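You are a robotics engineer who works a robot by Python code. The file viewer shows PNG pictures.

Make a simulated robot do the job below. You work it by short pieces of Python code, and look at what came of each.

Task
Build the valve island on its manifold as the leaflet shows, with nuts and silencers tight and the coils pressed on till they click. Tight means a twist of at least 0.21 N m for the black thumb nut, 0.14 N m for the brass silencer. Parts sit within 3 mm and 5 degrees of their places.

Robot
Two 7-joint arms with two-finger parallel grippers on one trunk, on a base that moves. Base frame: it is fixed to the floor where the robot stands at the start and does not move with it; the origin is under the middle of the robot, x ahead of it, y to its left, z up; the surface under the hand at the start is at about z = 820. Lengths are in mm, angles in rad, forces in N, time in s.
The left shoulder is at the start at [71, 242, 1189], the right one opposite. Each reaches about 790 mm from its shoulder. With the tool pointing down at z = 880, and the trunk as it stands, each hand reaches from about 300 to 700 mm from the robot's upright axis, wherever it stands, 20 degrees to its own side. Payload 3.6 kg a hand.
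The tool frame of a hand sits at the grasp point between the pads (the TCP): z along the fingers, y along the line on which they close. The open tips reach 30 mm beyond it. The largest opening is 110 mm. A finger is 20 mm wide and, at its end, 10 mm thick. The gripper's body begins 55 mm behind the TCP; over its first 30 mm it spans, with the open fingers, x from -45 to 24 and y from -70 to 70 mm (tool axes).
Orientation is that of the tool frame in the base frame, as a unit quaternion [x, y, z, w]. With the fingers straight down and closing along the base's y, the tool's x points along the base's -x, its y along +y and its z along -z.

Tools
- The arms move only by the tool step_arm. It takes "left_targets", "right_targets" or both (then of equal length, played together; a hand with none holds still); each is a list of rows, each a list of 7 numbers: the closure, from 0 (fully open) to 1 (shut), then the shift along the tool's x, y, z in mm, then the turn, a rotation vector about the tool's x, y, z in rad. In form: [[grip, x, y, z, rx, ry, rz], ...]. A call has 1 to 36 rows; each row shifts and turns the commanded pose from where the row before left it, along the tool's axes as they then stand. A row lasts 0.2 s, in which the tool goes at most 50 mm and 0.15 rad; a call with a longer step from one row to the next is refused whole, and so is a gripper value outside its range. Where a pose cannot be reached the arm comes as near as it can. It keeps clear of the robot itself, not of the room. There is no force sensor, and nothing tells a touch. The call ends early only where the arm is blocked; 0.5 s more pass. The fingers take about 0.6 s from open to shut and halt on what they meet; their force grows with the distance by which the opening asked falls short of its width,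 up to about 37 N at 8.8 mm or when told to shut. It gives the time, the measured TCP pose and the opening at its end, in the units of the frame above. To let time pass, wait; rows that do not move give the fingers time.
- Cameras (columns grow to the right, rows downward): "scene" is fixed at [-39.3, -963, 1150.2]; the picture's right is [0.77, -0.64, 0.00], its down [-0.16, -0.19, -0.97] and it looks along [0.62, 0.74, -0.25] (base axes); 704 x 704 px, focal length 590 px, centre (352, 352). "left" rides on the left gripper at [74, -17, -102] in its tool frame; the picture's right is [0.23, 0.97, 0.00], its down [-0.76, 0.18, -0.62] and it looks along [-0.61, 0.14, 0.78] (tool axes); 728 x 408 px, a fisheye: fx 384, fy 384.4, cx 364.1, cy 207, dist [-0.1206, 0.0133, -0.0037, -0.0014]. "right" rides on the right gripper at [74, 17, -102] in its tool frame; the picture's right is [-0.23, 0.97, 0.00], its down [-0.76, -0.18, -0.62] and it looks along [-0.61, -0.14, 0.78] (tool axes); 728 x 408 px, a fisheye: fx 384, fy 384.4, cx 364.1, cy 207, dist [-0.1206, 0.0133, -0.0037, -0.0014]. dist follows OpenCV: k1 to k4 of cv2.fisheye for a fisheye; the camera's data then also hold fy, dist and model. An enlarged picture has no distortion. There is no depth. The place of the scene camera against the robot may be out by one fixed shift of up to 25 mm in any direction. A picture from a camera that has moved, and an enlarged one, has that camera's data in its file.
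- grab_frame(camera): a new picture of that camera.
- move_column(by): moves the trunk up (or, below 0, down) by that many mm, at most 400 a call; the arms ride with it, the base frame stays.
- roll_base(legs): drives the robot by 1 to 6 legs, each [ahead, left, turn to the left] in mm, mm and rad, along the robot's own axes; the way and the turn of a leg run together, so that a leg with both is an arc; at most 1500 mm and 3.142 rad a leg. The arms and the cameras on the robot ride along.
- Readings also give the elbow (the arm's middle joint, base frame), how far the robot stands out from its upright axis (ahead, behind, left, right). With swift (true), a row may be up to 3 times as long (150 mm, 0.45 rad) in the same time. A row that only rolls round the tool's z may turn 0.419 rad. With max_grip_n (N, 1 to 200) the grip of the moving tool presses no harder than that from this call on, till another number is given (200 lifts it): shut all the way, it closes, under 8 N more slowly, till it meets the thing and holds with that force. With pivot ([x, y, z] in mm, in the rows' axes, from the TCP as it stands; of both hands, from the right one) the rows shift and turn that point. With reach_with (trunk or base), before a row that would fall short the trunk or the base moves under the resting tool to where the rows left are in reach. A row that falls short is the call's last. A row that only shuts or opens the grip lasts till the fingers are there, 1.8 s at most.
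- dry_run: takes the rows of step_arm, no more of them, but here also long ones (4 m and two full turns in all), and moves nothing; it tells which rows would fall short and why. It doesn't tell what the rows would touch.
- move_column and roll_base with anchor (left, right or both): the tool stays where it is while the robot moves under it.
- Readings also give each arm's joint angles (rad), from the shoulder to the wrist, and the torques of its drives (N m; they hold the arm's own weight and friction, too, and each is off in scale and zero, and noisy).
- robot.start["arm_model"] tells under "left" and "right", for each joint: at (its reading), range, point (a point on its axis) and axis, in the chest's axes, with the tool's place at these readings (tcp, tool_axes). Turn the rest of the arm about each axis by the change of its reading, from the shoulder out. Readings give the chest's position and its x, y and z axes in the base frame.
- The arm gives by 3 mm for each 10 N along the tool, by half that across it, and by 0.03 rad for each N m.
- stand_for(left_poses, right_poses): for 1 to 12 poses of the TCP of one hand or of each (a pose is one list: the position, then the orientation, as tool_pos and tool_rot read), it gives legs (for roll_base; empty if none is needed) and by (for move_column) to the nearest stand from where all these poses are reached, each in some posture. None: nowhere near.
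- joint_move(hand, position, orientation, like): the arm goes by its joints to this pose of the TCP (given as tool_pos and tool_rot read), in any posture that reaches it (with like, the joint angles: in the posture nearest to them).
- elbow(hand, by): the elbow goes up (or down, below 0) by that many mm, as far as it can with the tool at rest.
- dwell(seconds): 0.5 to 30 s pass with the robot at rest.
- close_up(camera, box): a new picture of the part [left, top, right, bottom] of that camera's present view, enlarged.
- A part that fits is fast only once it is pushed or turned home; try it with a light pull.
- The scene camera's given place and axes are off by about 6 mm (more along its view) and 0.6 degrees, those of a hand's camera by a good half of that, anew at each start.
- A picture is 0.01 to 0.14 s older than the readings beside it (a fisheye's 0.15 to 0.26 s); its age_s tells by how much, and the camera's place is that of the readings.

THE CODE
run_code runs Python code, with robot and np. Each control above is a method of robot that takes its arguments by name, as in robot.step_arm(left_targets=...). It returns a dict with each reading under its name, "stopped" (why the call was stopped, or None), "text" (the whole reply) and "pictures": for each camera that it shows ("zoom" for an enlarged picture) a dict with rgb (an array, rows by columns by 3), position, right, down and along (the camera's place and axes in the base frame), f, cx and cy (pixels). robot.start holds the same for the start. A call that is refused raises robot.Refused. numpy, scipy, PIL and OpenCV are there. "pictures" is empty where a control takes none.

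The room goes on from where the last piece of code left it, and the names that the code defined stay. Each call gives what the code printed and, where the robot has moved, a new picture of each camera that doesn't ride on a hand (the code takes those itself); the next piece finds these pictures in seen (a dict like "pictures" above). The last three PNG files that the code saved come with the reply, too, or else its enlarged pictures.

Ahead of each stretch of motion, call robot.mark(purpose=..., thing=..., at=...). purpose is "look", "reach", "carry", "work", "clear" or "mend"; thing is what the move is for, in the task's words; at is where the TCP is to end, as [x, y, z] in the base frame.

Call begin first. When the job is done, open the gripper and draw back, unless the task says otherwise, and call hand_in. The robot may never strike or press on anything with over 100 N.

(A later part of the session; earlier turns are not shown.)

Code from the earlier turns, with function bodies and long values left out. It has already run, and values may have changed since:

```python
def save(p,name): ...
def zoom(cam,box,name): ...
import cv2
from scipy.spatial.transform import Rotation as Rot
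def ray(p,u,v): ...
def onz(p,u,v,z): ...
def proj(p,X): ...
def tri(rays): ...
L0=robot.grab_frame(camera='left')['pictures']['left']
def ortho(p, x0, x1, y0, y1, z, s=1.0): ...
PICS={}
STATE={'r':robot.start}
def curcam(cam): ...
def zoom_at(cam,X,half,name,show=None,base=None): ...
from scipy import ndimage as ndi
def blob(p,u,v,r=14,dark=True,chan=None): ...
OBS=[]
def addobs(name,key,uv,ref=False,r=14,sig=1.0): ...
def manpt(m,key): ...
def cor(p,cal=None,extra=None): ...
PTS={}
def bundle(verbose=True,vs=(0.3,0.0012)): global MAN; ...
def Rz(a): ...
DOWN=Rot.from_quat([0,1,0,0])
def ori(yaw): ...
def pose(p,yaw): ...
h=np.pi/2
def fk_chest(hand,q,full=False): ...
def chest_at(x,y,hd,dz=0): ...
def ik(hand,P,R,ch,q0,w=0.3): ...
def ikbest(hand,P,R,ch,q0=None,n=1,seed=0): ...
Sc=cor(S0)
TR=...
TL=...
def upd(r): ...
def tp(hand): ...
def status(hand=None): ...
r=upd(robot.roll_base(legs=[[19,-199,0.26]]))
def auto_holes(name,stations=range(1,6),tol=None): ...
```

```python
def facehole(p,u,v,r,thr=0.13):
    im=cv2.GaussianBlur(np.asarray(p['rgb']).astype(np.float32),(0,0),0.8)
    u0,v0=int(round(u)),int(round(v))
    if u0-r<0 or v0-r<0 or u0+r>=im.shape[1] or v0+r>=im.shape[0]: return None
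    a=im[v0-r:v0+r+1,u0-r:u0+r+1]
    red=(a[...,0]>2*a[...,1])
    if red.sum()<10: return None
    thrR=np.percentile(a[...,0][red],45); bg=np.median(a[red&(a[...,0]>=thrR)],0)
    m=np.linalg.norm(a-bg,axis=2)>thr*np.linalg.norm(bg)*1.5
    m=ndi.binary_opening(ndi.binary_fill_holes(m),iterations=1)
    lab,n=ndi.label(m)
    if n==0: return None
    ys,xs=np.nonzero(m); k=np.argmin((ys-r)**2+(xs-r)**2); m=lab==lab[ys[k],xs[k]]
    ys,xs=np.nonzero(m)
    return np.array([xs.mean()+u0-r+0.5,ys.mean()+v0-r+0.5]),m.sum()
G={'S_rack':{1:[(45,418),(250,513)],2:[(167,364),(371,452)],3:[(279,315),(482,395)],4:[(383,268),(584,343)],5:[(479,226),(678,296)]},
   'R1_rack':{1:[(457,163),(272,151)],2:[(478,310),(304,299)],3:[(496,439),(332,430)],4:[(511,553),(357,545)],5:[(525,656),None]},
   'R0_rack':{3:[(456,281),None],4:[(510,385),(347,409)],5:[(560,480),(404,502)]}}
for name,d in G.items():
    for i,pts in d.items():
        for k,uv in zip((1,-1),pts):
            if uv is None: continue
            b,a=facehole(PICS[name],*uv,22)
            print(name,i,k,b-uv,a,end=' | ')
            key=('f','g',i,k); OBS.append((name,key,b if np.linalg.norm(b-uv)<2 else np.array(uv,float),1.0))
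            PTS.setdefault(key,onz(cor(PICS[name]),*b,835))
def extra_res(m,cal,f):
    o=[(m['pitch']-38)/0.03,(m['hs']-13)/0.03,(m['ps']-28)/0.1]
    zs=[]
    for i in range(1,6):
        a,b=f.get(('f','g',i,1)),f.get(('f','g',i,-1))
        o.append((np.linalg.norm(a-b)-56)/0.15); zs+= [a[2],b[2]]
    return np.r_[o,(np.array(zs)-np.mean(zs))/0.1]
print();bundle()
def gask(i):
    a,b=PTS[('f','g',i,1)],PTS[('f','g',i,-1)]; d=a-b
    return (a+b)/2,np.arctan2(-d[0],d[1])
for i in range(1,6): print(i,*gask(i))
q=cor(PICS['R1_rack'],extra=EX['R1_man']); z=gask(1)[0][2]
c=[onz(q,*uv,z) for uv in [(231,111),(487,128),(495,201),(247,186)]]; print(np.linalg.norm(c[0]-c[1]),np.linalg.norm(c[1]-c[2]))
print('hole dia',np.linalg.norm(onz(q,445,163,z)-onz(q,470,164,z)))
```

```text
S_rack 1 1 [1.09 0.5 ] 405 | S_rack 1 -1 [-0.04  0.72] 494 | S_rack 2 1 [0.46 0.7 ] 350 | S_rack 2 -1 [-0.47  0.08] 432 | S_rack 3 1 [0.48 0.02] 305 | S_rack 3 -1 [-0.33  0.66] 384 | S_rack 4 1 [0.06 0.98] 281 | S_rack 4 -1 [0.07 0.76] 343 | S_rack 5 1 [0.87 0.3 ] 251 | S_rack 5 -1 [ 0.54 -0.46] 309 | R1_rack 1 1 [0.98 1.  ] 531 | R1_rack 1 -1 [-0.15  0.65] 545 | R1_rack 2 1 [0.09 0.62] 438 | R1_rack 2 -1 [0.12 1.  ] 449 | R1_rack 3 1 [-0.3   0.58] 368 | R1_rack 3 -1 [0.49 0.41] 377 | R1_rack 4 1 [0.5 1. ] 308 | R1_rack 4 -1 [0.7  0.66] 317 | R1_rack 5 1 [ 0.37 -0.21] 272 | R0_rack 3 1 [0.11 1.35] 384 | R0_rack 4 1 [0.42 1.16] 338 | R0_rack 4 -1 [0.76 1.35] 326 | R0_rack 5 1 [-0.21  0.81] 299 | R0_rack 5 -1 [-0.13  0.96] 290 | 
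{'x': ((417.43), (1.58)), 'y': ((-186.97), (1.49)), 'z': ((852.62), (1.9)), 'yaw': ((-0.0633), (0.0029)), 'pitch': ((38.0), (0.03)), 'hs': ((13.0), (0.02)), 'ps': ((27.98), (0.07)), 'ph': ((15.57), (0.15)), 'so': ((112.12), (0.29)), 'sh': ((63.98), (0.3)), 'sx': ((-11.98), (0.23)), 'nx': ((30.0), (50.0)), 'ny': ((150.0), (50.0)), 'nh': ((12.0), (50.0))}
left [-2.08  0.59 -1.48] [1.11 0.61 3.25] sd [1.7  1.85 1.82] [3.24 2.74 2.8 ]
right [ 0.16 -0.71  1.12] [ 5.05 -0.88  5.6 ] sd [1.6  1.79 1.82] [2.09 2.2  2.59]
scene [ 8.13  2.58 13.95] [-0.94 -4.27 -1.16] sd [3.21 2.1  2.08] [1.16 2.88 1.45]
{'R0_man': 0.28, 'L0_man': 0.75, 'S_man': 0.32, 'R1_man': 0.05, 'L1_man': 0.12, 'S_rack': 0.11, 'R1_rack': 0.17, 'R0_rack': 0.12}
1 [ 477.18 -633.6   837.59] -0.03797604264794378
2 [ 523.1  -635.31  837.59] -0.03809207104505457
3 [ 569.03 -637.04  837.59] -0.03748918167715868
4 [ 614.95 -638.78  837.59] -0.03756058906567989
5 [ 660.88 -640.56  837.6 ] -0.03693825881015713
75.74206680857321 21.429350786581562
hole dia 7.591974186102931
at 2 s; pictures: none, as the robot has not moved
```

```python
from scipy.spatial.transform import Slerp
GRIP={'left':0.0,'right':0.0}
def w2g(w): return float(np.clip(1-w/110.,0,1))
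def rows_from(P0,R0,seq):
    rows=[];P,R=np.array(P0,float),R0
    for Pn,Rn,g in seq:
        d=R.inv().apply(Pn-P); rv=(R.inv()*Rn).as_rotvec()
        rows.append([float(g),*map(float,d),*map(float,rv)]); P,R=Pn,Rn
    return rows
def seg(P0,R0,g0,P1,R1,g1,step=45,astep=0.14,n=None):
    P0=np.array(P0,float);P1=np.array(P1,float)
    rv=(R1*R0.inv()).as_rotvec()
    n=n or max(1,int(np.ceil(np.linalg.norm(P1-P0)/step-1e-9)),int(np.ceil(np.linalg.norm(rv)/astep-1e-9)))
    return [(P0+(P1-P0)*t,Rot.from_rotvec(rv*t)*R0,g0+(g1-g0)*t) for t in np.arange(1,n+1)/n]
P,R=tp('right')
g1,gy=gask(1); MY=MAN['yaw']
s=seg(P,R,0,g1+[0,0,100],ori(gy),0,n=1)+seg(g1+[0,0,100],ori(gy),0,g1+[0,0,28],ori(gy),0,n=1)
s+=seg(*s[-1],manpt(MAN,('h',1,0))+[0,0,120],ori(MY+h),0,n=2)
s+=seg(*s[-1],manpt(MAN,('h',1,0))+[0,0,30],ori(MY+h),0,n=1)
r=robot.dry_run(right_targets=rows_from(P,R,s)); print(r['text'])
def chest():
    r=STATE['r']; return (np.array(r['chest position']),np.array(r['chest axes']).T)
for o in ikbest('right',g1+[0,0,120],ori(gy).as_matrix(),chest(),[1.3,0.4,-1.3,1.5,1.8,-1.8,0.5],n=6): print(round(o[0],2),o[1],round(o[2],1),round(o[3],2),o[4])
```

```text
right hand would fall short: row 4, 5 (row 4: the arm would meet the other arm; short by 123.0 mm and 0.367 rad; another posture of the arm reaches the last pose; with reach_with the robot looks for a place from which the rows are in reach)
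0.44 [ 0.88  1.87 -1.07  1.99  2.07 -1.43  0.86] 0.0 0.53 [ 218.71 -716.57 1248.25]
2.78 [-0.29  2.51 -0.71  1.98 -0.44  0.5   2.69] 0.1 0.06 [ 343.33 -573.84 1397.28]
8.1 [ 0.29  2.06 -0.73  2.   -1.57  1.05 -3.  ] 3.4 0.0 [ 250.43 -686.16 1320.26]
71.34 [-0.12  0.91  0.68  2.01  2.86  2.86  2.1 ] 11.6 0.0 [ 216.5  -666.47 1010.25]
655.34 [-1.15  1.3   1.18  2.08 -2.33  1.77 -3.  ] 36.1 0.0 [ 204.26 -723.   1162.22]
13454.39 [ 1.49  0.86  1.41  0.03 -0.18 -2.6   0.45] 164.0 0.0 [ 411.77 -613.67 1151.82]
at 2 s; pictures: scene
```

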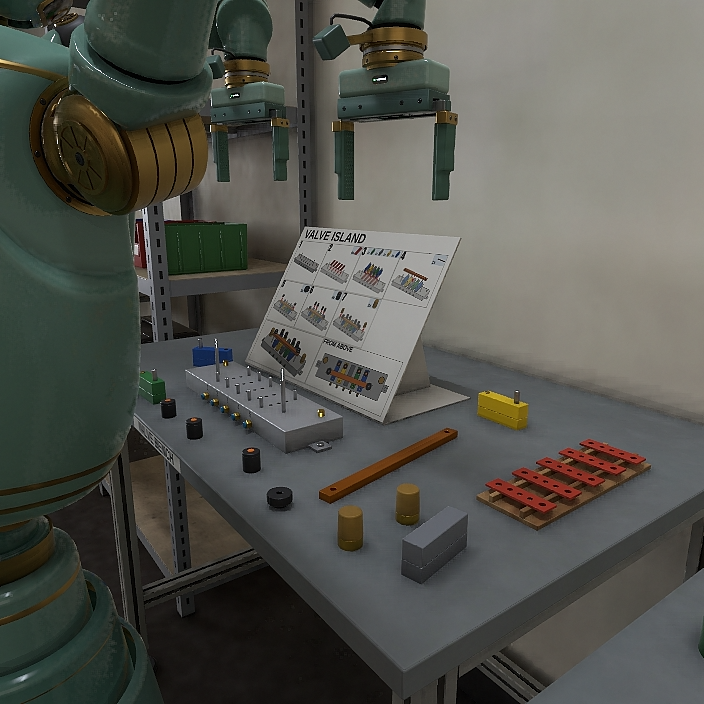

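```python
PL,RL=tp('left')
sl=seg(PL,RL,0,[420,190,1080],ori(0.6),0,n=1)
sl+=[sl[-1]]*(len(s)-1)
r=robot.dry_run(right_targets=rows_from(P,R,s),left_targets=rows_from(PL,RL,sl)); print(r['text'])
# shelf upright
print(tri([ray(Sc,156,290),ray(cor(dict(L0,cam='left')),625,185)]))
o,d=ray(Sc,156,290); print(o+d*(390-o[1])/d[1])
```

```text
every row is in reach
(array([488.53, 368.43, 934.49]), [np.float64(1.2739748786427594), np.float64(1.27397487864288)])
[495.47 390.   931.26]
at 2 s; pictures: scene
```

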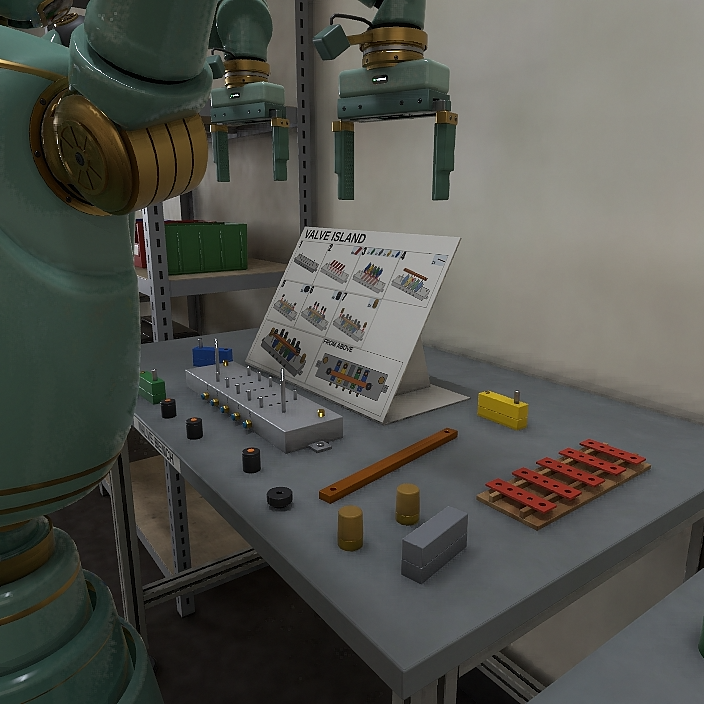

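```python
CMD={}
def ease(n):
    t=np.arange(1,n+1)/n; return t
def play(left=None,right=None,**kw):
    a={}
    n=max(len(left or []),len(right or []))
    for hd,sq in (('left',left),('right',right)):
        if sq:
            sq=list(sq)+[sq[-1]]*(n-len(sq))
            P,R=CMD.get(hd) or tp(hd)
            a[hd+'_targets']=rows_from(P,R,sq)
    r=upd(robot.step_arm(**a,**kw))
    for hd,sq in (('left',left),('right',right)):
        if sq:
            CMD[hd]=(np.array(sq[-1][0]),sq[-1][1]); GRIP[hd]=sq[-1][2]
            P,R=tp(hd)
            print(hd,'err',P-CMD[hd][0],(R*CMD[hd][1].inv()).as_rotvec()*1000,'mrad'); status(hd)
            if r.get('stopped'): CMD.pop(hd)
    return r
def cur(hd):
    P,R=CMD.get(hd) or tp(hd); return (P,R,GRIP[hd])
robot.mark(purpose='reach',thing='gasket 1',at=[float(t) for t in g1+[0,0,75]])
sr=seg(*cur('right'),g1+[0,0,75],ori(gy),w2g(94),n=8)
sl=seg(*cur('left'),[420,190,1080],ori(0.6),0,n=8)
r=play(sl,sr); print(r['text'])
save(curcam('right'),'z1.png'); zoom('left',[0,0,728,408],'z2.png');
```

```text
left err [ 1.5  0.4 -0.1] [ 0.   0.  -3.3] mrad
left t 4.3 [ 421.5  190.4 1079.9] yaw 0.597 tilt 0.0000 0.0000 w 110.0 q [ 2.28  0.93 -2.04  1.88 -1.81  1.78 -2.5 ] tau [12.99 -2.88  6.89 -1.05  0.01  0.07 -0.07]
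right err [1.02 1.3  2.51] [ 4.   -0.08  3.98] mrad
right t 4.3 [ 478.2 -632.3  915.1] yaw -0.034 tilt 0.0001 0.0040 w 94.1 q [ 0.39  1.9  -0.83  1.96  2.   -1.1   0.75] tau [ 4.51 12.24  6.47 -0.9   0.    0.07 -0.15]
time: 4.3
left_tool_pos: [421.5, 190.4, 1079.9]
left_tool_rot: [-0.294, 0.956, 0.0, 0.0]
left_grip_width: 110.0
left_joint angles: [2.283, 0.929, -2.04, 1.88, -1.81, 1.78, -2.501]
left_joint torques: [12.99, -2.88, 6.89, -1.05, 0.01, 0.07, -0.07]
left_elbow: [168.8, 326.8, 1289.3]
right_tool_pos: [478.2, -632.3, 915.1]
right_tool_rot: [0.017, 1.0, 0.002, 0.0]
right_grip_width: 94.1
right_joint angles: [0.391, 1.902, -0.827, 1.955, 1.998, -1.098, 0.752]
right_joint torques: [4.51, 12.24, 6.47, -0.9, 0.0, 0.07, -0.15]
right_elbow: [251.3, -700.9, 1271.9]
left joints allow a turn about the tool's z of: [0.524, -5.585]
right joints allow a turn about the tool's z of: [3.142, -3.84]
trunk travel left (down, up): [-305.0, 459.0]
robot x, y, heading: [43.4, -194.5, 0.264]
stands out: [515.0, 293.0, 551.0, 612.0]
chest position: [95.3, -184.0, 1189.8]
chest axes: [[0.9565, 0.254, -0.1438], [-0.2566, 0.9665, 0.0002], [0.139, 0.0367, 0.9896]]
at 4 s; pictures: scene, z1.png, z2.png
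```

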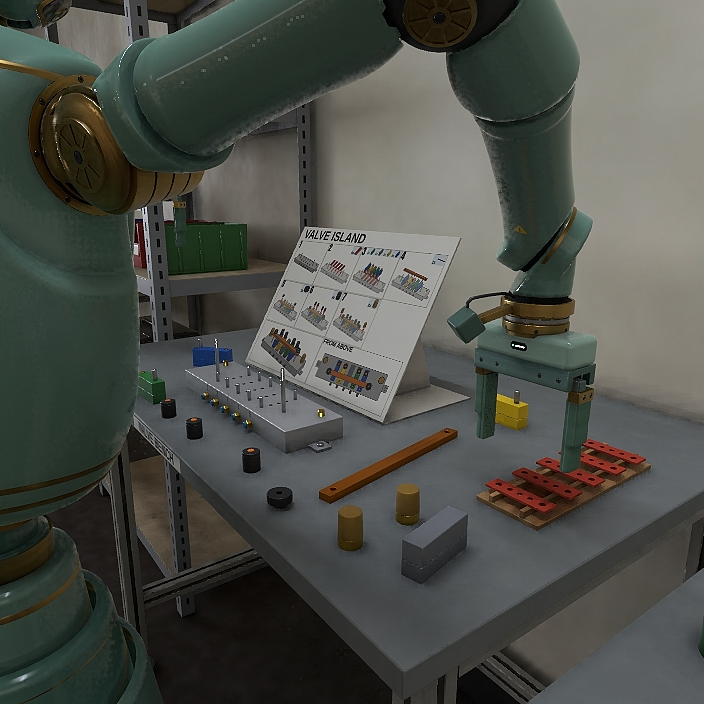

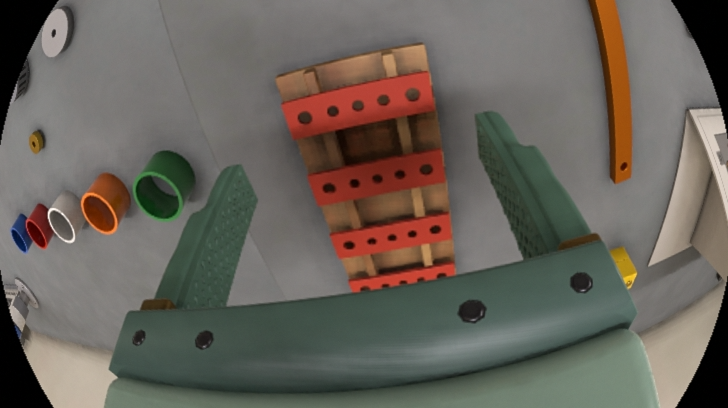

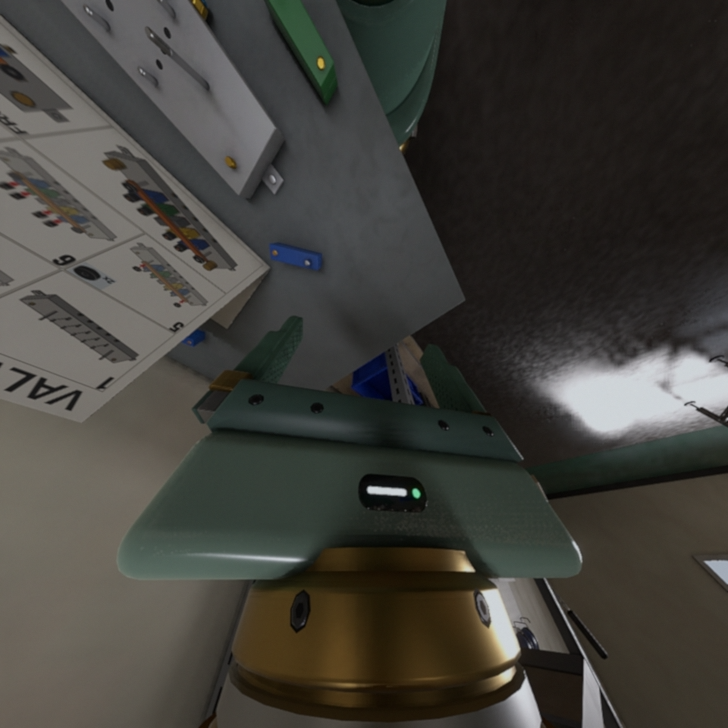

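```python
p=zoom('left',[20,110,160,230],'z1.png'); p=dict(p,cam='left'); PICS['L2_behind']=p
save(curcam('left'),'z2.png')
p=zoom_at('right',g1+[20,0,0],95,'R2_rack','z3.png')
def auto_gask(name,idx):
    p=PICS[name]; q=cor(p)
    for i in idx:
        for k in (1,-1):
            key=('f','g',i,k); X=PTS[key]; uv=proj(q,X)[0]; sc=np.linalg.norm(proj(q,X+[0,1,0])[0]-uv)
            o=facehole(p,*uv,int(sc*7))
            if o is None: continue
            o=facehole(p,*o[0],int(sc*6))
            if o is None: continue
            print(key,(o[0]-uv)/sc,round(o[1]/sc**2,1))
            OBS.append((name,key,o[0],max(1.0,0.15*sc)))
auto_gask('R2_rack',[1,2]); bundle(); print(gask(1))
```

```text
('f', 'g', 1, 1) [-0.4  -0.12] 43.6
('f', 'g', 1, -1) [-0.5  -0.15] 47.1
('f', 'g', 2, 1) [-0.58 -0.16] 37.6
('f', 'g', 2, -1) [-0.61 -0.18] 39.6
{'x': ((417.11), (1.42)), 'y': ((-186.92), (1.45)), 'z': ((852.52), (1.87)), 'yaw': ((-0.0641), (0.0021)), 'pitch': ((38.0), (0.03)), 'hs': ((13.0), (0.02)), 'ps': ((27.98), (0.07)), 'ph': ((15.57), (0.15)), 'so': ((112.12), (0.29)), 'sh': ((64.0), (0.29)), 'sx': ((-11.98), (0.23)), 'nx': ((30.0), (50.0)), 'ny': ((150.0), (50.0)), 'nh': ((12.0), (50.0))}
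left [-1.96  0.43 -1.53] [1.25 0.28 3.92] sd [1.65 1.8  1.81] [3.22 2.57 2.24]
right [ 0.4  -1.04  0.79] [ 5.21 -1.52  6.03] sd [1.48 1.68 1.67] [1.83 1.52 2.08]
scene [ 7.12  2.64 13.49] [-1.03 -3.43 -1.  ] sd [2.25 2.07 1.56] [1.12 2.2  1.26]
{'R0_man': 0.28, 'L0_man': 0.75, 'S_man': 0.32, 'R1_man': 0.05, 'L1_man': 0.12, 'S_rack': 0.12, 'R1_rack': 0.19, 'R0_rack': 0.14, 'R2_rack': 0.13}
(array([ 476.53, -633.67,  837.54]), np.float64(-0.039070387037731684))
at 4 s; pictures: z1.png, z2.png, z3.png
```

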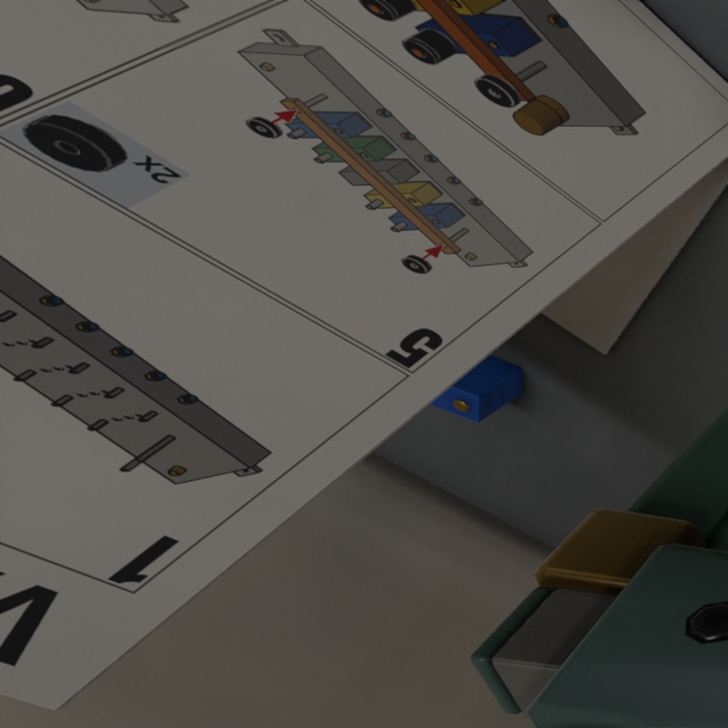

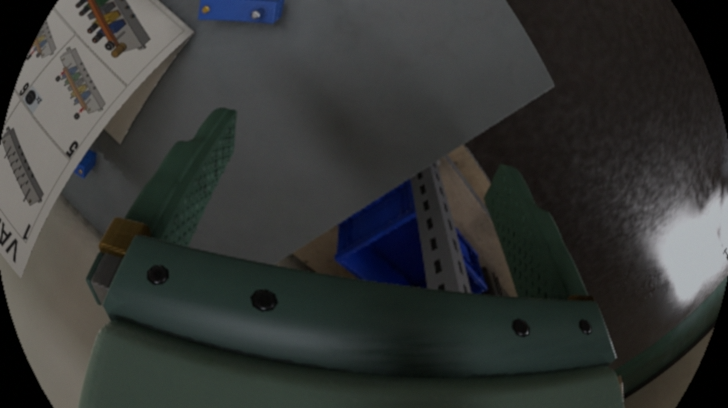

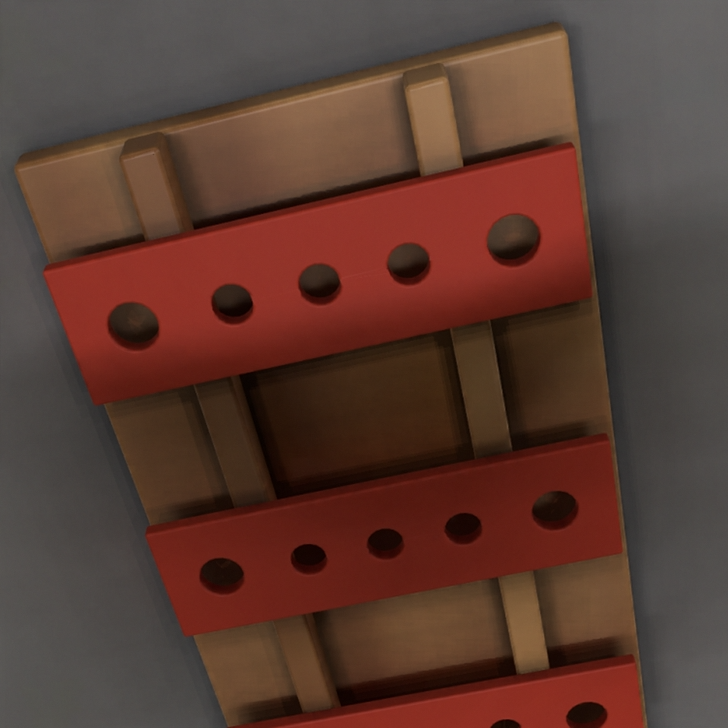

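```python
print('blue2 ~',onz(cor(PICS['L2_behind']),461,405,856))
def cur(hd):
    P,R=tp(hd); return (P,R,GRIP[hd])
TRUECMD={}
def play(left=None,right=None,quiet=False,base=None,**kw):
    # rows are laid from the measured pose (or from base[hand]); 
    a={}
    n=max(len(left or []),len(right or []))
    for hd,sq in (('left',left),('right',right)):
        if sq:
            sq=list(sq)+[sq[-1]]*(n-len(sq))
            P,R=(base or {}).get(hd) or tp(hd)
            a[hd+'_targets']=rows_from(P,R,sq)
    r=upd(robot.step_arm(**a,**kw))
    for hd,sq in (('left',left),('right',right)):
        if sq:
            CMD[hd]=(np.array(sq[-1][0]),sq[-1][1]); GRIP[hd]=sq[-1][2]
            P,R=tp(hd)
            if not quiet:
                print(hd,'err',P-CMD[hd][0],(R*CMD[hd][1].inv()).as_rotvec()*1000,'mrad'); status(hd)
    return r
def grip(hd,g,force=None):
    kw={} if force is None else dict(max_grip_n=force)
    r=upd(robot.step_arm(**{hd+'_targets':[[float(g),0,0,0,0,0,0]]},**kw)); GRIP[hd]=g; status(hd); return r
g1,gy=gask(1)
robot.mark(purpose='reach',thing='gasket 1',at=[float(g1[0]),float(g1[1]),861.5])
r=play(right=seg(*cur('right'),[g1[0],g1[1],861.5],ori(gy),w2g(90),n=3))
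p=zoom_at('right',g1,130,'R3_rack','z1.png')
zoom_at('scene',g1,60,'tmp','z2.png');
```

```text
blue2 ~ [790.36  11.1  856.  ]
right err [-1.53  0.07  0.5 ] [-8.04 -1.84 -0.92] mrad
right t 5.5 [ 475.  -633.6  862. ] yaw -0.040 tilt -0.0022 -0.0080 w 89.8 q [ 0.33  1.78 -0.86  1.9   1.84 -1.03  0.79] tau [ 5.58 13.81  6.31 -0.03 -0.02  0.06 -0.1 ]
at 6 s; pictures: scene, z1.png, z2.png
```

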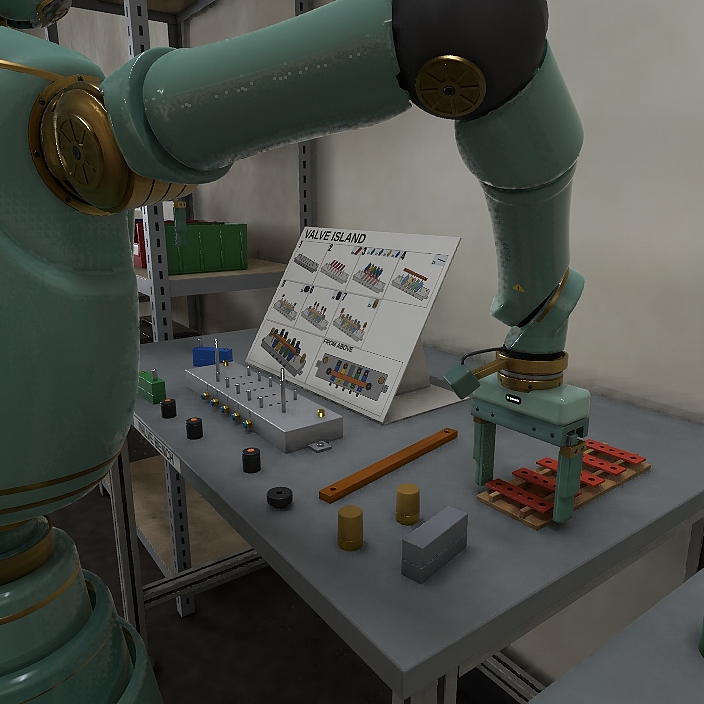

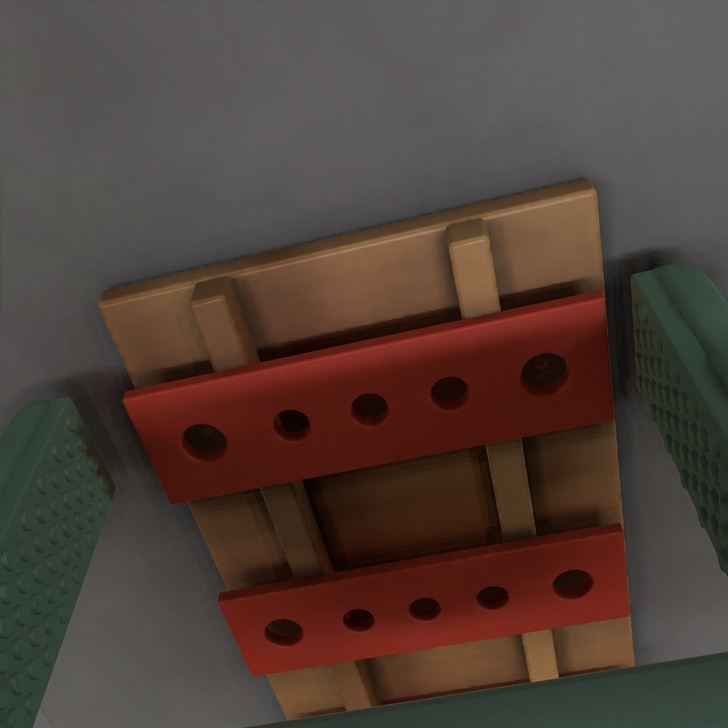

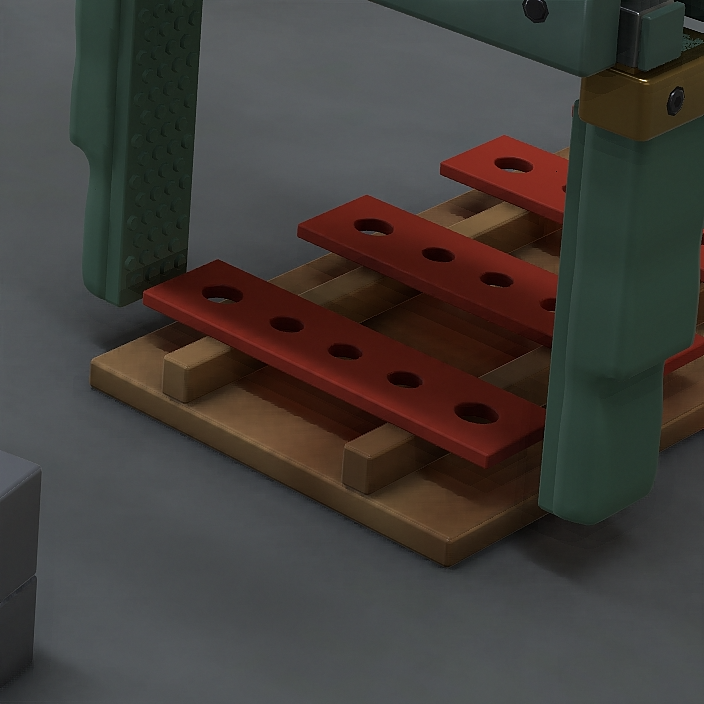

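```python
auto_gask('R3_rack',[1,2]); bundle(); print(gask(1))
P,R=tp('right')
qs=cor(PICS['tmp']); qr=cor(PICS['R3_rack'],extra=EX['R3_rack'])
for a,b in [((120,306),(632,274)),((186,272),(638,390))]:
    X,e=tri([ray(qs,*a),ray(qr,*b)]); print(X,e,R.inv().apply(X-P))
print({k:(v[:3],v[3:]*1000) for k,v in EX.items()})
robot.mark(purpose='reach',thing='gasket 1',at=[float(t) for t in P])
grip('right',1.0,15)
p=zoom_at('right',g1,130,'R4_rack','z1.png')
```

```text
('f', 'g', 1, 1) [1.04 0.52] 37.8
('f', 'g', 1, -1) [1.32 0.54] 39.2
('f', 'g', 2, 1) [1.19 0.42] 34.4
('f', 'g', 2, -1) [1.25 0.54] 36.7
{'x': ((417.61), (1.41)), 'y': ((-186.91), (1.45)), 'z': ((852.57), (1.88)), 'yaw': ((-0.0633), (0.002)), 'pitch': ((38.01), (0.03)), 'hs': ((13.0), (0.02)), 'ps': ((27.98), (0.07)), 'ph': ((15.57), (0.15)), 'so': ((112.13), (0.29)), 'sh': ((63.97), (0.29)), 'sx': ((-11.98), (0.23)), 'nx': ((30.0), (50.0)), 'ny': ((150.0), (50.0)), 'nh': ((12.0), (50.0))}
left [-2.06  0.67 -1.38] [1.   0.58 3.21] sd [1.65 1.8  1.81] [3.22 2.56 2.2 ]
right [ 0.06 -0.87  1.3 ] [ 4.48 -0.32  5.85] sd [1.47 1.66 1.67] [1.72 1.45 2.04]
scene [ 8.22  2.63 14.19] [-0.91 -4.27 -1.06] sd [2.2  2.07 1.5 ] [1.12 2.17 1.23]
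{'R0_man': 0.29, 'L0_man': 0.74, 'S_man': 0.32, 'R1_man': 0.04, 'L1_man': 0.12, 'S_rack': 0.11, 'R1_rack': 0.18, 'R0_rack': 0.13, 'R2_rack': 0.18, 'R3_rack': 0.26}
(array([ 477.42, -633.45,  837.47]), np.float64(-0.03814007089705217))
[ 468.16 -589.97  832.21] [np.float64(0.0719687604895585), np.float64(0.0719687604896851)] [ 8.64 43.56 29.43]
[ 487.69 -590.86  833.41] [np.float64(0.34684623565386724), np.float64(0.3468462356535949)] [-10.91  43.44  28.27]
{'L0_man': (array([-0.13, -0.05,  0.01]), array([-0.01,  1.1 , -0.58])), 'L1_man': (array([0.12, 0.05, 0.02]), array([ 0.36, -0.91,  0.45])), 'R0_man': (array([ 0.03, -0.  , -0.1 ]), array([ 0.68,  0.7 , -0.83])), 'R1_man': (array([-0.02, -0.01,  0.06]), array([-0.62, -0.48,  0.46])), 'R2_rack': (array([0.24, 0.34, 0.05]), array([ 0.86, -0.75,  0.73])), 'R3_rack': (array([-0.25, -0.33, -0.04]), array([-0.57,  0.53, -0.63]))}
right t 6.7 [ 475.3 -633.9  862.1] yaw -0.040 tilt -0.0002 -0.0080 w 75.8 q [ 0.33  1.78 -0.86  1.9   1.84 -1.03  0.79] tau [ 4.38 12.22  6.58 -0.25  0.08  0.06 -0.08]
at 7 s; pictures: scene, z1.png
```

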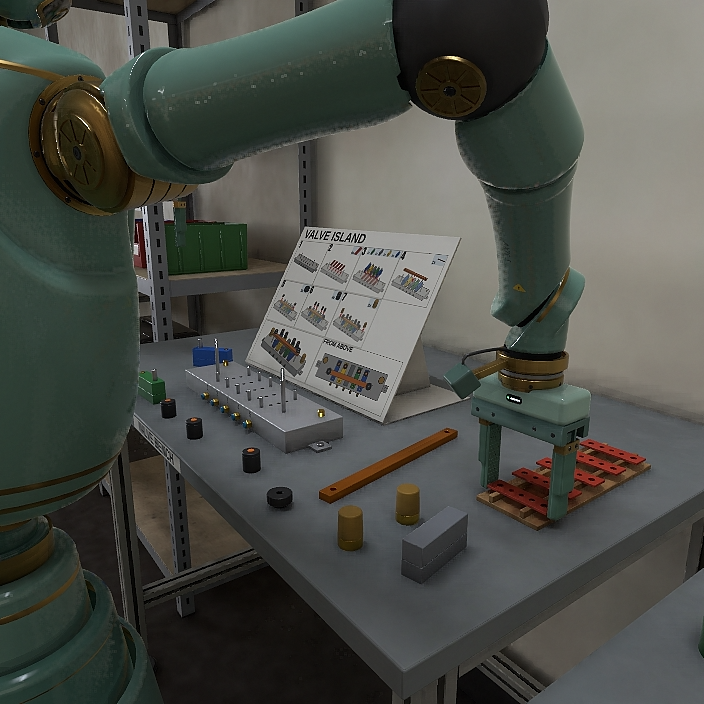

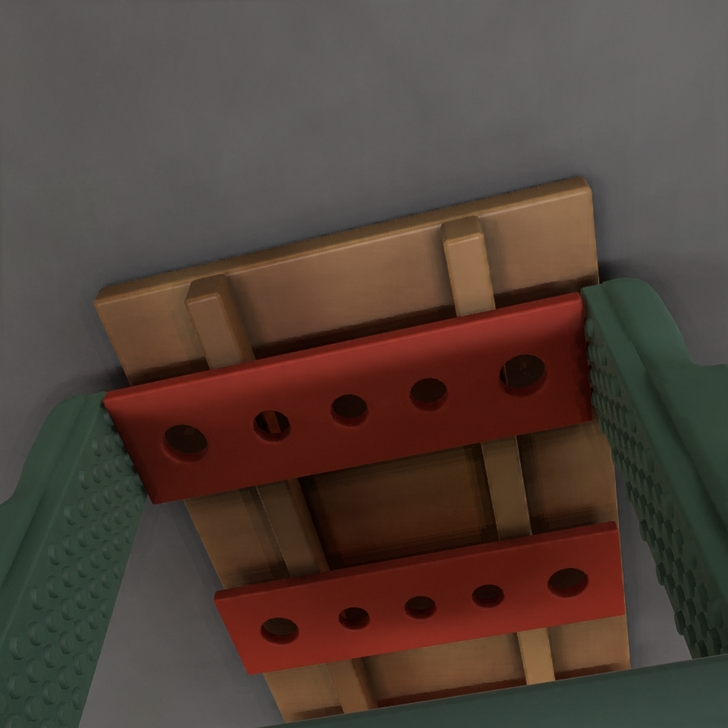

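```python
def path(hd,vias,R1=None,g1=None,rad=50,step=45,rot=(0.0,1.0),gr=(0.0,1.0),start=None,endstep=14,startstep=20):
    P0,R0,g0=start or cur(hd)
    pts=[np.array(P0,float)]+[np.array(v,float) for v in vias]
    R1=R0 if R1 is None else R1; g1=g0 if g1 is None else g1
    dense=[pts[0]]
    for i in range(1,len(pts)-1):
        a,b,c=pts[i-1],pts[i],pts[i+1]; la,lc=np.linalg.norm(b-a),np.linalg.norm(c-b)
        rr=rad[i-1] if hasattr(rad,'__len__') else rad
        ra=min(rr,la*(0.5 if i>1 else 0.7)); rc=min(rr,lc*(0.5 if i<len(pts)-2 else 0.7))
        p0=b+(a-b)/la*ra; p2=b+(c-b)/lc*rc
        for t in np.linspace(0,1,15): dense.append((1-t)**2*p0+2*t*(1-t)*b+t*t*p2)
    dense.append(pts[-1]); dense=np.array(dense)
    s=np.r_[0,np.cumsum(np.linalg.norm(np.diff(dense,axis=0),axis=1))]; L=max(s[-1],1e-6)
    rv=(R1*R0.inv()).as_rotvec() if isinstance(R1,Rot) else np.array([0,0,R1]); A=np.linalg.norm(rv)
    u=np.linspace(0,1,801); fr=np.clip((u-rot[0])/(rot[1]-rot[0]),0,1)
    v=np.minimum(step,np.minimum(np.sqrt(startstep**2*0.6+45*u*L),np.sqrt(endstep**2*0.4+30*(1-u)*L)))
    cost=np.maximum(np.diff(u)*L/((v[1:]+v[:-1])/2),np.diff(fr)*A/0.135)
    c=np.r_[0,np.cumsum(cost)]; n=max(1,int(np.ceil(c[-1]-1e-6)))
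    out=[]
    for k in range(1,n+1):
        uk=np.interp(c[-1]*k/n,c,u); f=np.clip((uk-rot[0])/(rot[1]-rot[0]),0,1); fg=np.clip((uk-gr[0])/(gr[1]-gr[0]),0,1)
        P=np.array([np.interp(uk*L,s,dense[:,j]) for j in range(3)])
        out.append((P,Rot.from_rotvec(rv*f)*R0,g0+(g1-g0)*fg))
    return out
def camframe(q): return np.array(q['position']),np.stack([q['right'],q['down'],q['along']],1)
def vq(name): return cor(PICS[name],extra=EX.get(PICS[name].get('view',name)))
def held_holes(name,guess_tool=None,guess_cam=None):
    p=PICS[name]; q=cor(p); o,A=camframe(q); out=[]
    for k in range(2):
        if guess_cam is None:
            P,R=tp(p['cam']); X=P+R.apply(guess_tool[k])
        else: X=o+A@guess_cam[k]
        uv=proj(q,X)[0]; sc=p['f']/((X-o)@A[:,2])
        b=facehole(p,*uv,int(sc*7))[0]; b,ar=facehole(p,*b,int(sc*6))
        out.append(np.array([(b[0]-p['cx'])/p['f'],(b[1]-p['cy'])/p['f'],1.0])); print('  hole',b,'off mm',(b-uv)/sc,'area',round(ar/sc**2,1))
    return out
def inhand_gasket(name):
    rs=held_holes(name,guess_tool=[[-1,28,24.6],[-1,-28,24.6]]); o,A=camframe(vq(name))
    C=[r*((837.5-o[2])/(A@r)[2]) for r in rs]; d=np.linalg.norm(C[0]-C[1])
    C=[c*(56/d+1)/2 for c in C]
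    P,R=tp('right'); o,A=camframe(cor(PICS[name])); T=[R.inv().apply(o+A@c-P) for c in C]
    print('spacing',d,'tool',T); return C,T
auto_gask('R4_rack',[2]); bundle(False,vs=(0.5,0.0015))
HC,HT=inhand_gasket('R4_rack')
def station(s): return manpt(MAN,('h',s,0))
def gasket_hover(s,HT):
    R=ori(MAN['yaw']+h); c=(HT[0]+HT[1])/2; c[1]=0
    return station(s)+[0,0,MAN['ph']+5+3]-R.apply(c),R
Ph,Rh=gasket_hover(1,HT); P,R=tp('right')
robot.mark(purpose='carry',thing='gasket 1',at=[float(Ph[0]),float(Ph[1]),884.])
sq=path('right',[P+[0,0,60],[440,-400,975],[Ph[0],Ph[1],975],Ph],Rh,rad=[40,150,45],rot=(0.06,0.85))
print(len(sq),robot.dry_run(right_targets=rows_from(P,R,sq))['text'])
r=play(right=sq)
p=zoom_at('right',station(1)+[0,-10,15],150,'R5','z1.png')
zoom_at('scene',station(1)+[0,0,15],58,'tmp','z2.png');
```

```text
('f', 'g', 2, 1) [ 0.08 -0.27] 31.4
('f', 'g', 2, -1) [ 0.12 -0.2 ] 36.3
  hole [522.7  375.33] off mm [-1.35  1.23] area 39.4
  hole [185.97 442.6 ] off mm [-0.7   0.91] area 34.7
spacing 55.69714261324336 tool [array([-2.23, 26.53, 24.83]), array([ -2.29, -29.32,  25.28])]
16 every row is in reach
right err [-0.49  0.5  -1.23] [ 2.74 -2.92 -0.66] mrad
right t 10.5 [ 421.7 -112.4  900. ] yaw 1.507 tilt -0.0029 -0.0027 w 75.8 q [ 1.07  0.24 -1.22  1.89  1.94 -2.43  1.12] tau [12.44 -1.39  6.7   3.82  0.01  0.12 -0.16]
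at 11 s; pictures: scene, z1.png, z2.png
```

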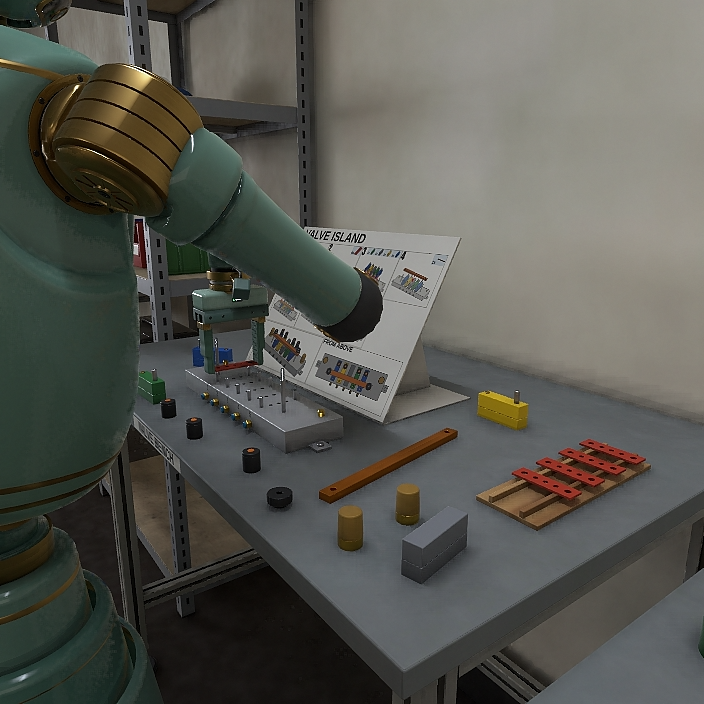

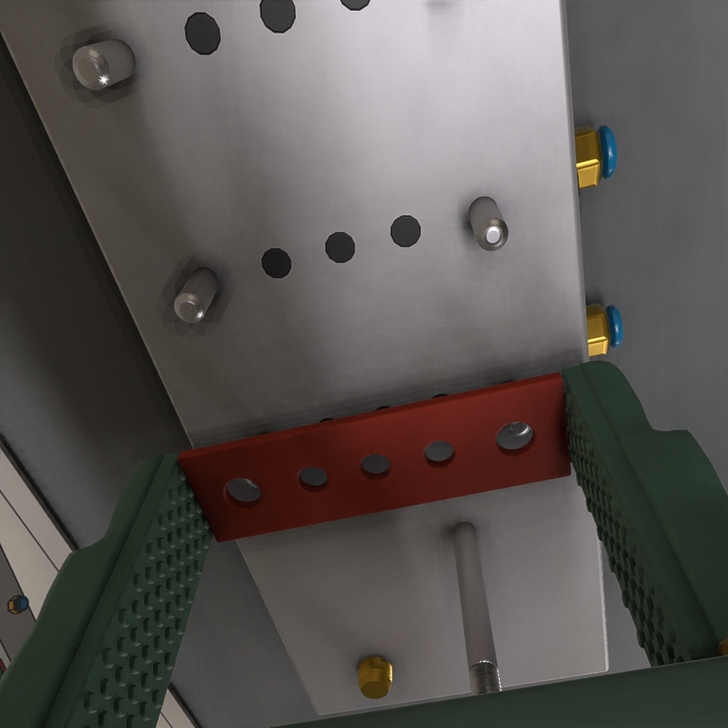

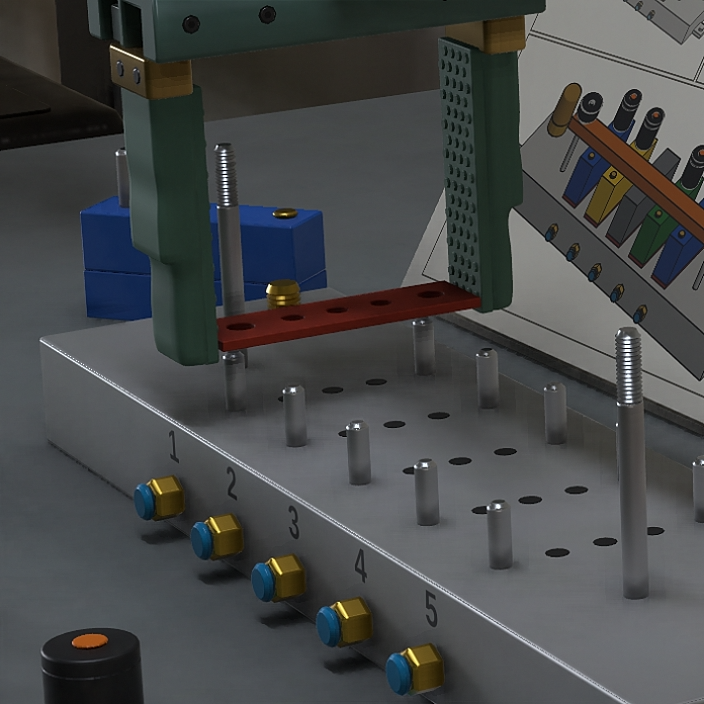

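```python
print(STATE['r']['right_elbow'])
auto_holes('R5',[2,3])
addobs('R5',('p',2,-1),(493.5,236.5),sig=1.0);addobs('R5',('p',2,1),(189,309),sig=1.5);addobs('R5',('p',3,1),(88,68),sig=1.5)
addobs('R5',('n',1),(376,684),sig=2.5);addobs('S_man',('n',1),(191,220),sig=2.5)
PICS['R1_man']; addobs('R1_man',('n',1),(568,523),sig=2.5)
p=zoom_at('scene',manpt(MAN,('n',-1)),58,'S_n2','z1.png')
# nominal mount from the readings
def mount(hd,name):
    P,R=tp(hd); o,A=camframe(PICS[name]); return R.inv().apply(o-P),R.inv().as_matrix()@A
MNT={'right':mount('right','R5')}; print(MNT)
print(mount('left','L2_behind'))
bundle(vs=(0.5,0.0015))
rs=held_holes('R5',guess_cam=HC)
o,A=camframe(vq('R5')); C=[r*c[2] for r,c in zip(rs,HC)]
W=[o+A@c for c in C]
for w,k in zip(W,(-1,1)): print(w,w-manpt(MAN,('p',1,k)))
P,R=tp('right'); o,A=camframe(cor(PICS['R5'])); print([R.inv().apply(o+A@c-P) for c in C], EX['R5'])
```

```text
[435.6, -390.3, 1014.0]
R5 holes 3 of 3 median off px [ 2.63 17.62] px/mm 5.5
{'right': (array([  72.54,   16.82, -102.46]), array([[-0.23, -0.76, -0.61],
       [ 0.97, -0.18, -0.14],
       [ 0.  , -0.62,  0.78]]))}
(array([  75.3 ,  -18.73, -101.78]), array([[ 0.23, -0.76, -0.61],
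       [ 0.97,  0.18,  0.14],
       [ 0.  , -0.62,  0.78]]))
{'x': ((416.39), (0.6)), 'y': ((-185.29), (0.65)), 'z': ((852.93), (1.94)), 'yaw': ((-0.0646), (0.0022)), 'pitch': ((38.01), (0.03)), 'hs': ((13.0), (0.02)), 'ps': ((27.99), (0.07)), 'ph': ((15.6), (0.14)), 'so': ((112.11), (0.29)), 'sh': ((63.94), (0.29)), 'sx': ((-11.96), (0.23)), 'nx': ((20.62), (0.69)), 'ny': ((152.43), (1.7)), 'nh': ((10.14), (1.14))}
left [-0.48  0.71 -1.97] [1.26 0.61 4.43] sd [1.26 1.67 1.76] [3.17 2.72 2.35]
right [ 1.29 -2.75  0.4 ] [3.18 0.2  6.8 ] sd [0.71 1.34 1.54] [1.8  1.71 2.14]
scene [ 5.21  2.49 14.58] [-0.75 -3.12 -0.05] sd [1.64 2.09 1.08] [1.12 2.27 1.21]
{'R0_man': 0.31, 'L0_man': 0.75, 'S_man': 0.32, 'R1_man': 0.08, 'L1_man': 0.09, 'S_rack': 0.12, 'R1_rack': 0.17, 'R0_rack': 0.12, 'R2_rack': 0.14, 'R3_rack': 0.26, 'R4_rack': 0.15, 'R5': 0.66}
  hole [515.71 439.07] off mm [0.19 0.  ] area 42.0
  hole [243.58 492.82] off mm [-0.08 -0.07] area 38.6
[ 394.82 -109.29  875.76] [ 1.46 -1.65  7.23]
[ 450.79 -113.05  875.42] [ 1.56 -1.8   6.89]
[array([-1.5 , 27.06, 23.52]), array([ -1.26, -29.04,  24.01])] [ 0.01 -0.13 -0.63 -0.   -0.    0.  ]
at 11 s; pictures: z1.png
```

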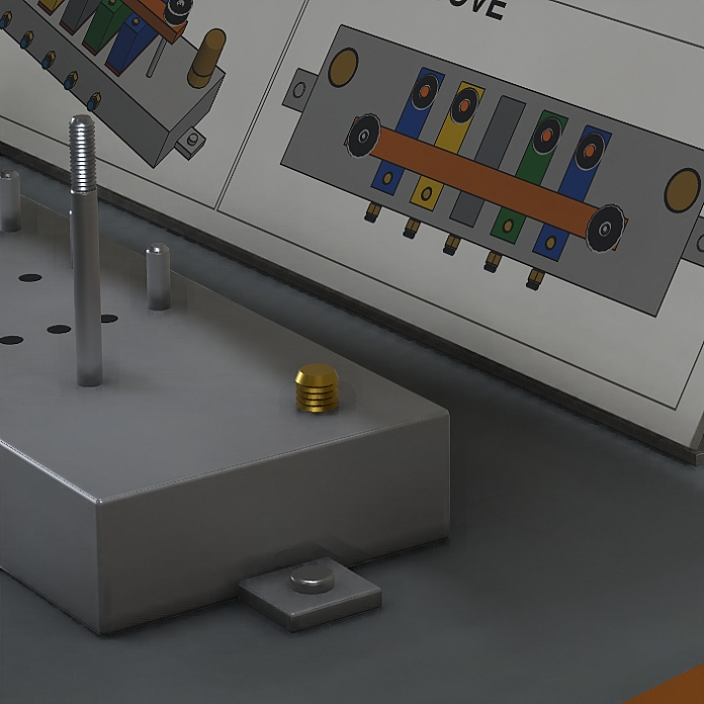

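```python
def align(W,T):
    # W,T: two points each; returns shift and yaw
    dw,dt=W[0]-W[1],T[0]-T[1]
    yaw=np.arctan2(dt[1],dt[0])-np.arctan2(dw[1],dw[0]); yaw=(yaw+np.pi)%(2*np.pi)-np.pi
    return (T[0]+T[1]-W[0]-W[1])/2,yaw
d,dy=align(W,[manpt(MAN,('p',1,k)) for k in (-1,1)]); print(d,dy)
P,R=tp('right'); Rn=Rz(dy)*R; dz=(MAN['z']+7)-(W[0][2]+W[1][2])/2
sq=[(P+[d[0],d[1],-2.5],Rn,1.0),(P+[d[0],d[1],-6],Rn,1.0),(P+[d[0],d[1],-11],Rn,1.0),(P+[d[0],d[1],dz],Rn,1.0)]
r=play(right=sq)
p=zoom_at('right',station(1)+[0,-10,5],150,'R6','z1.png'); print(mount('right','R6')[0])
zoom_at('scene',station(1)+[0,0,15],58,'tmp','z2.png');
```

```text
[-1.51  1.73 -7.06] 0.002553196169534644
right err [ 0.71 -1.13  0.16] [ 2.82 -0.09 -1.09] mrad
right t 11.7 [ 420.9 -111.8  884.5] yaw 1.509 tilt -0.0057 -0.0027 w 75.8 q [ 1.02  0.23 -1.2   1.87  1.88 -2.44  1.09] tau [11.26 -0.83  5.73  3.41  0.05 -0.23 -0.12]
[  71.53   16.98 -100.96]
at 12 s; pictures: scene, z1.png, z2.png
```

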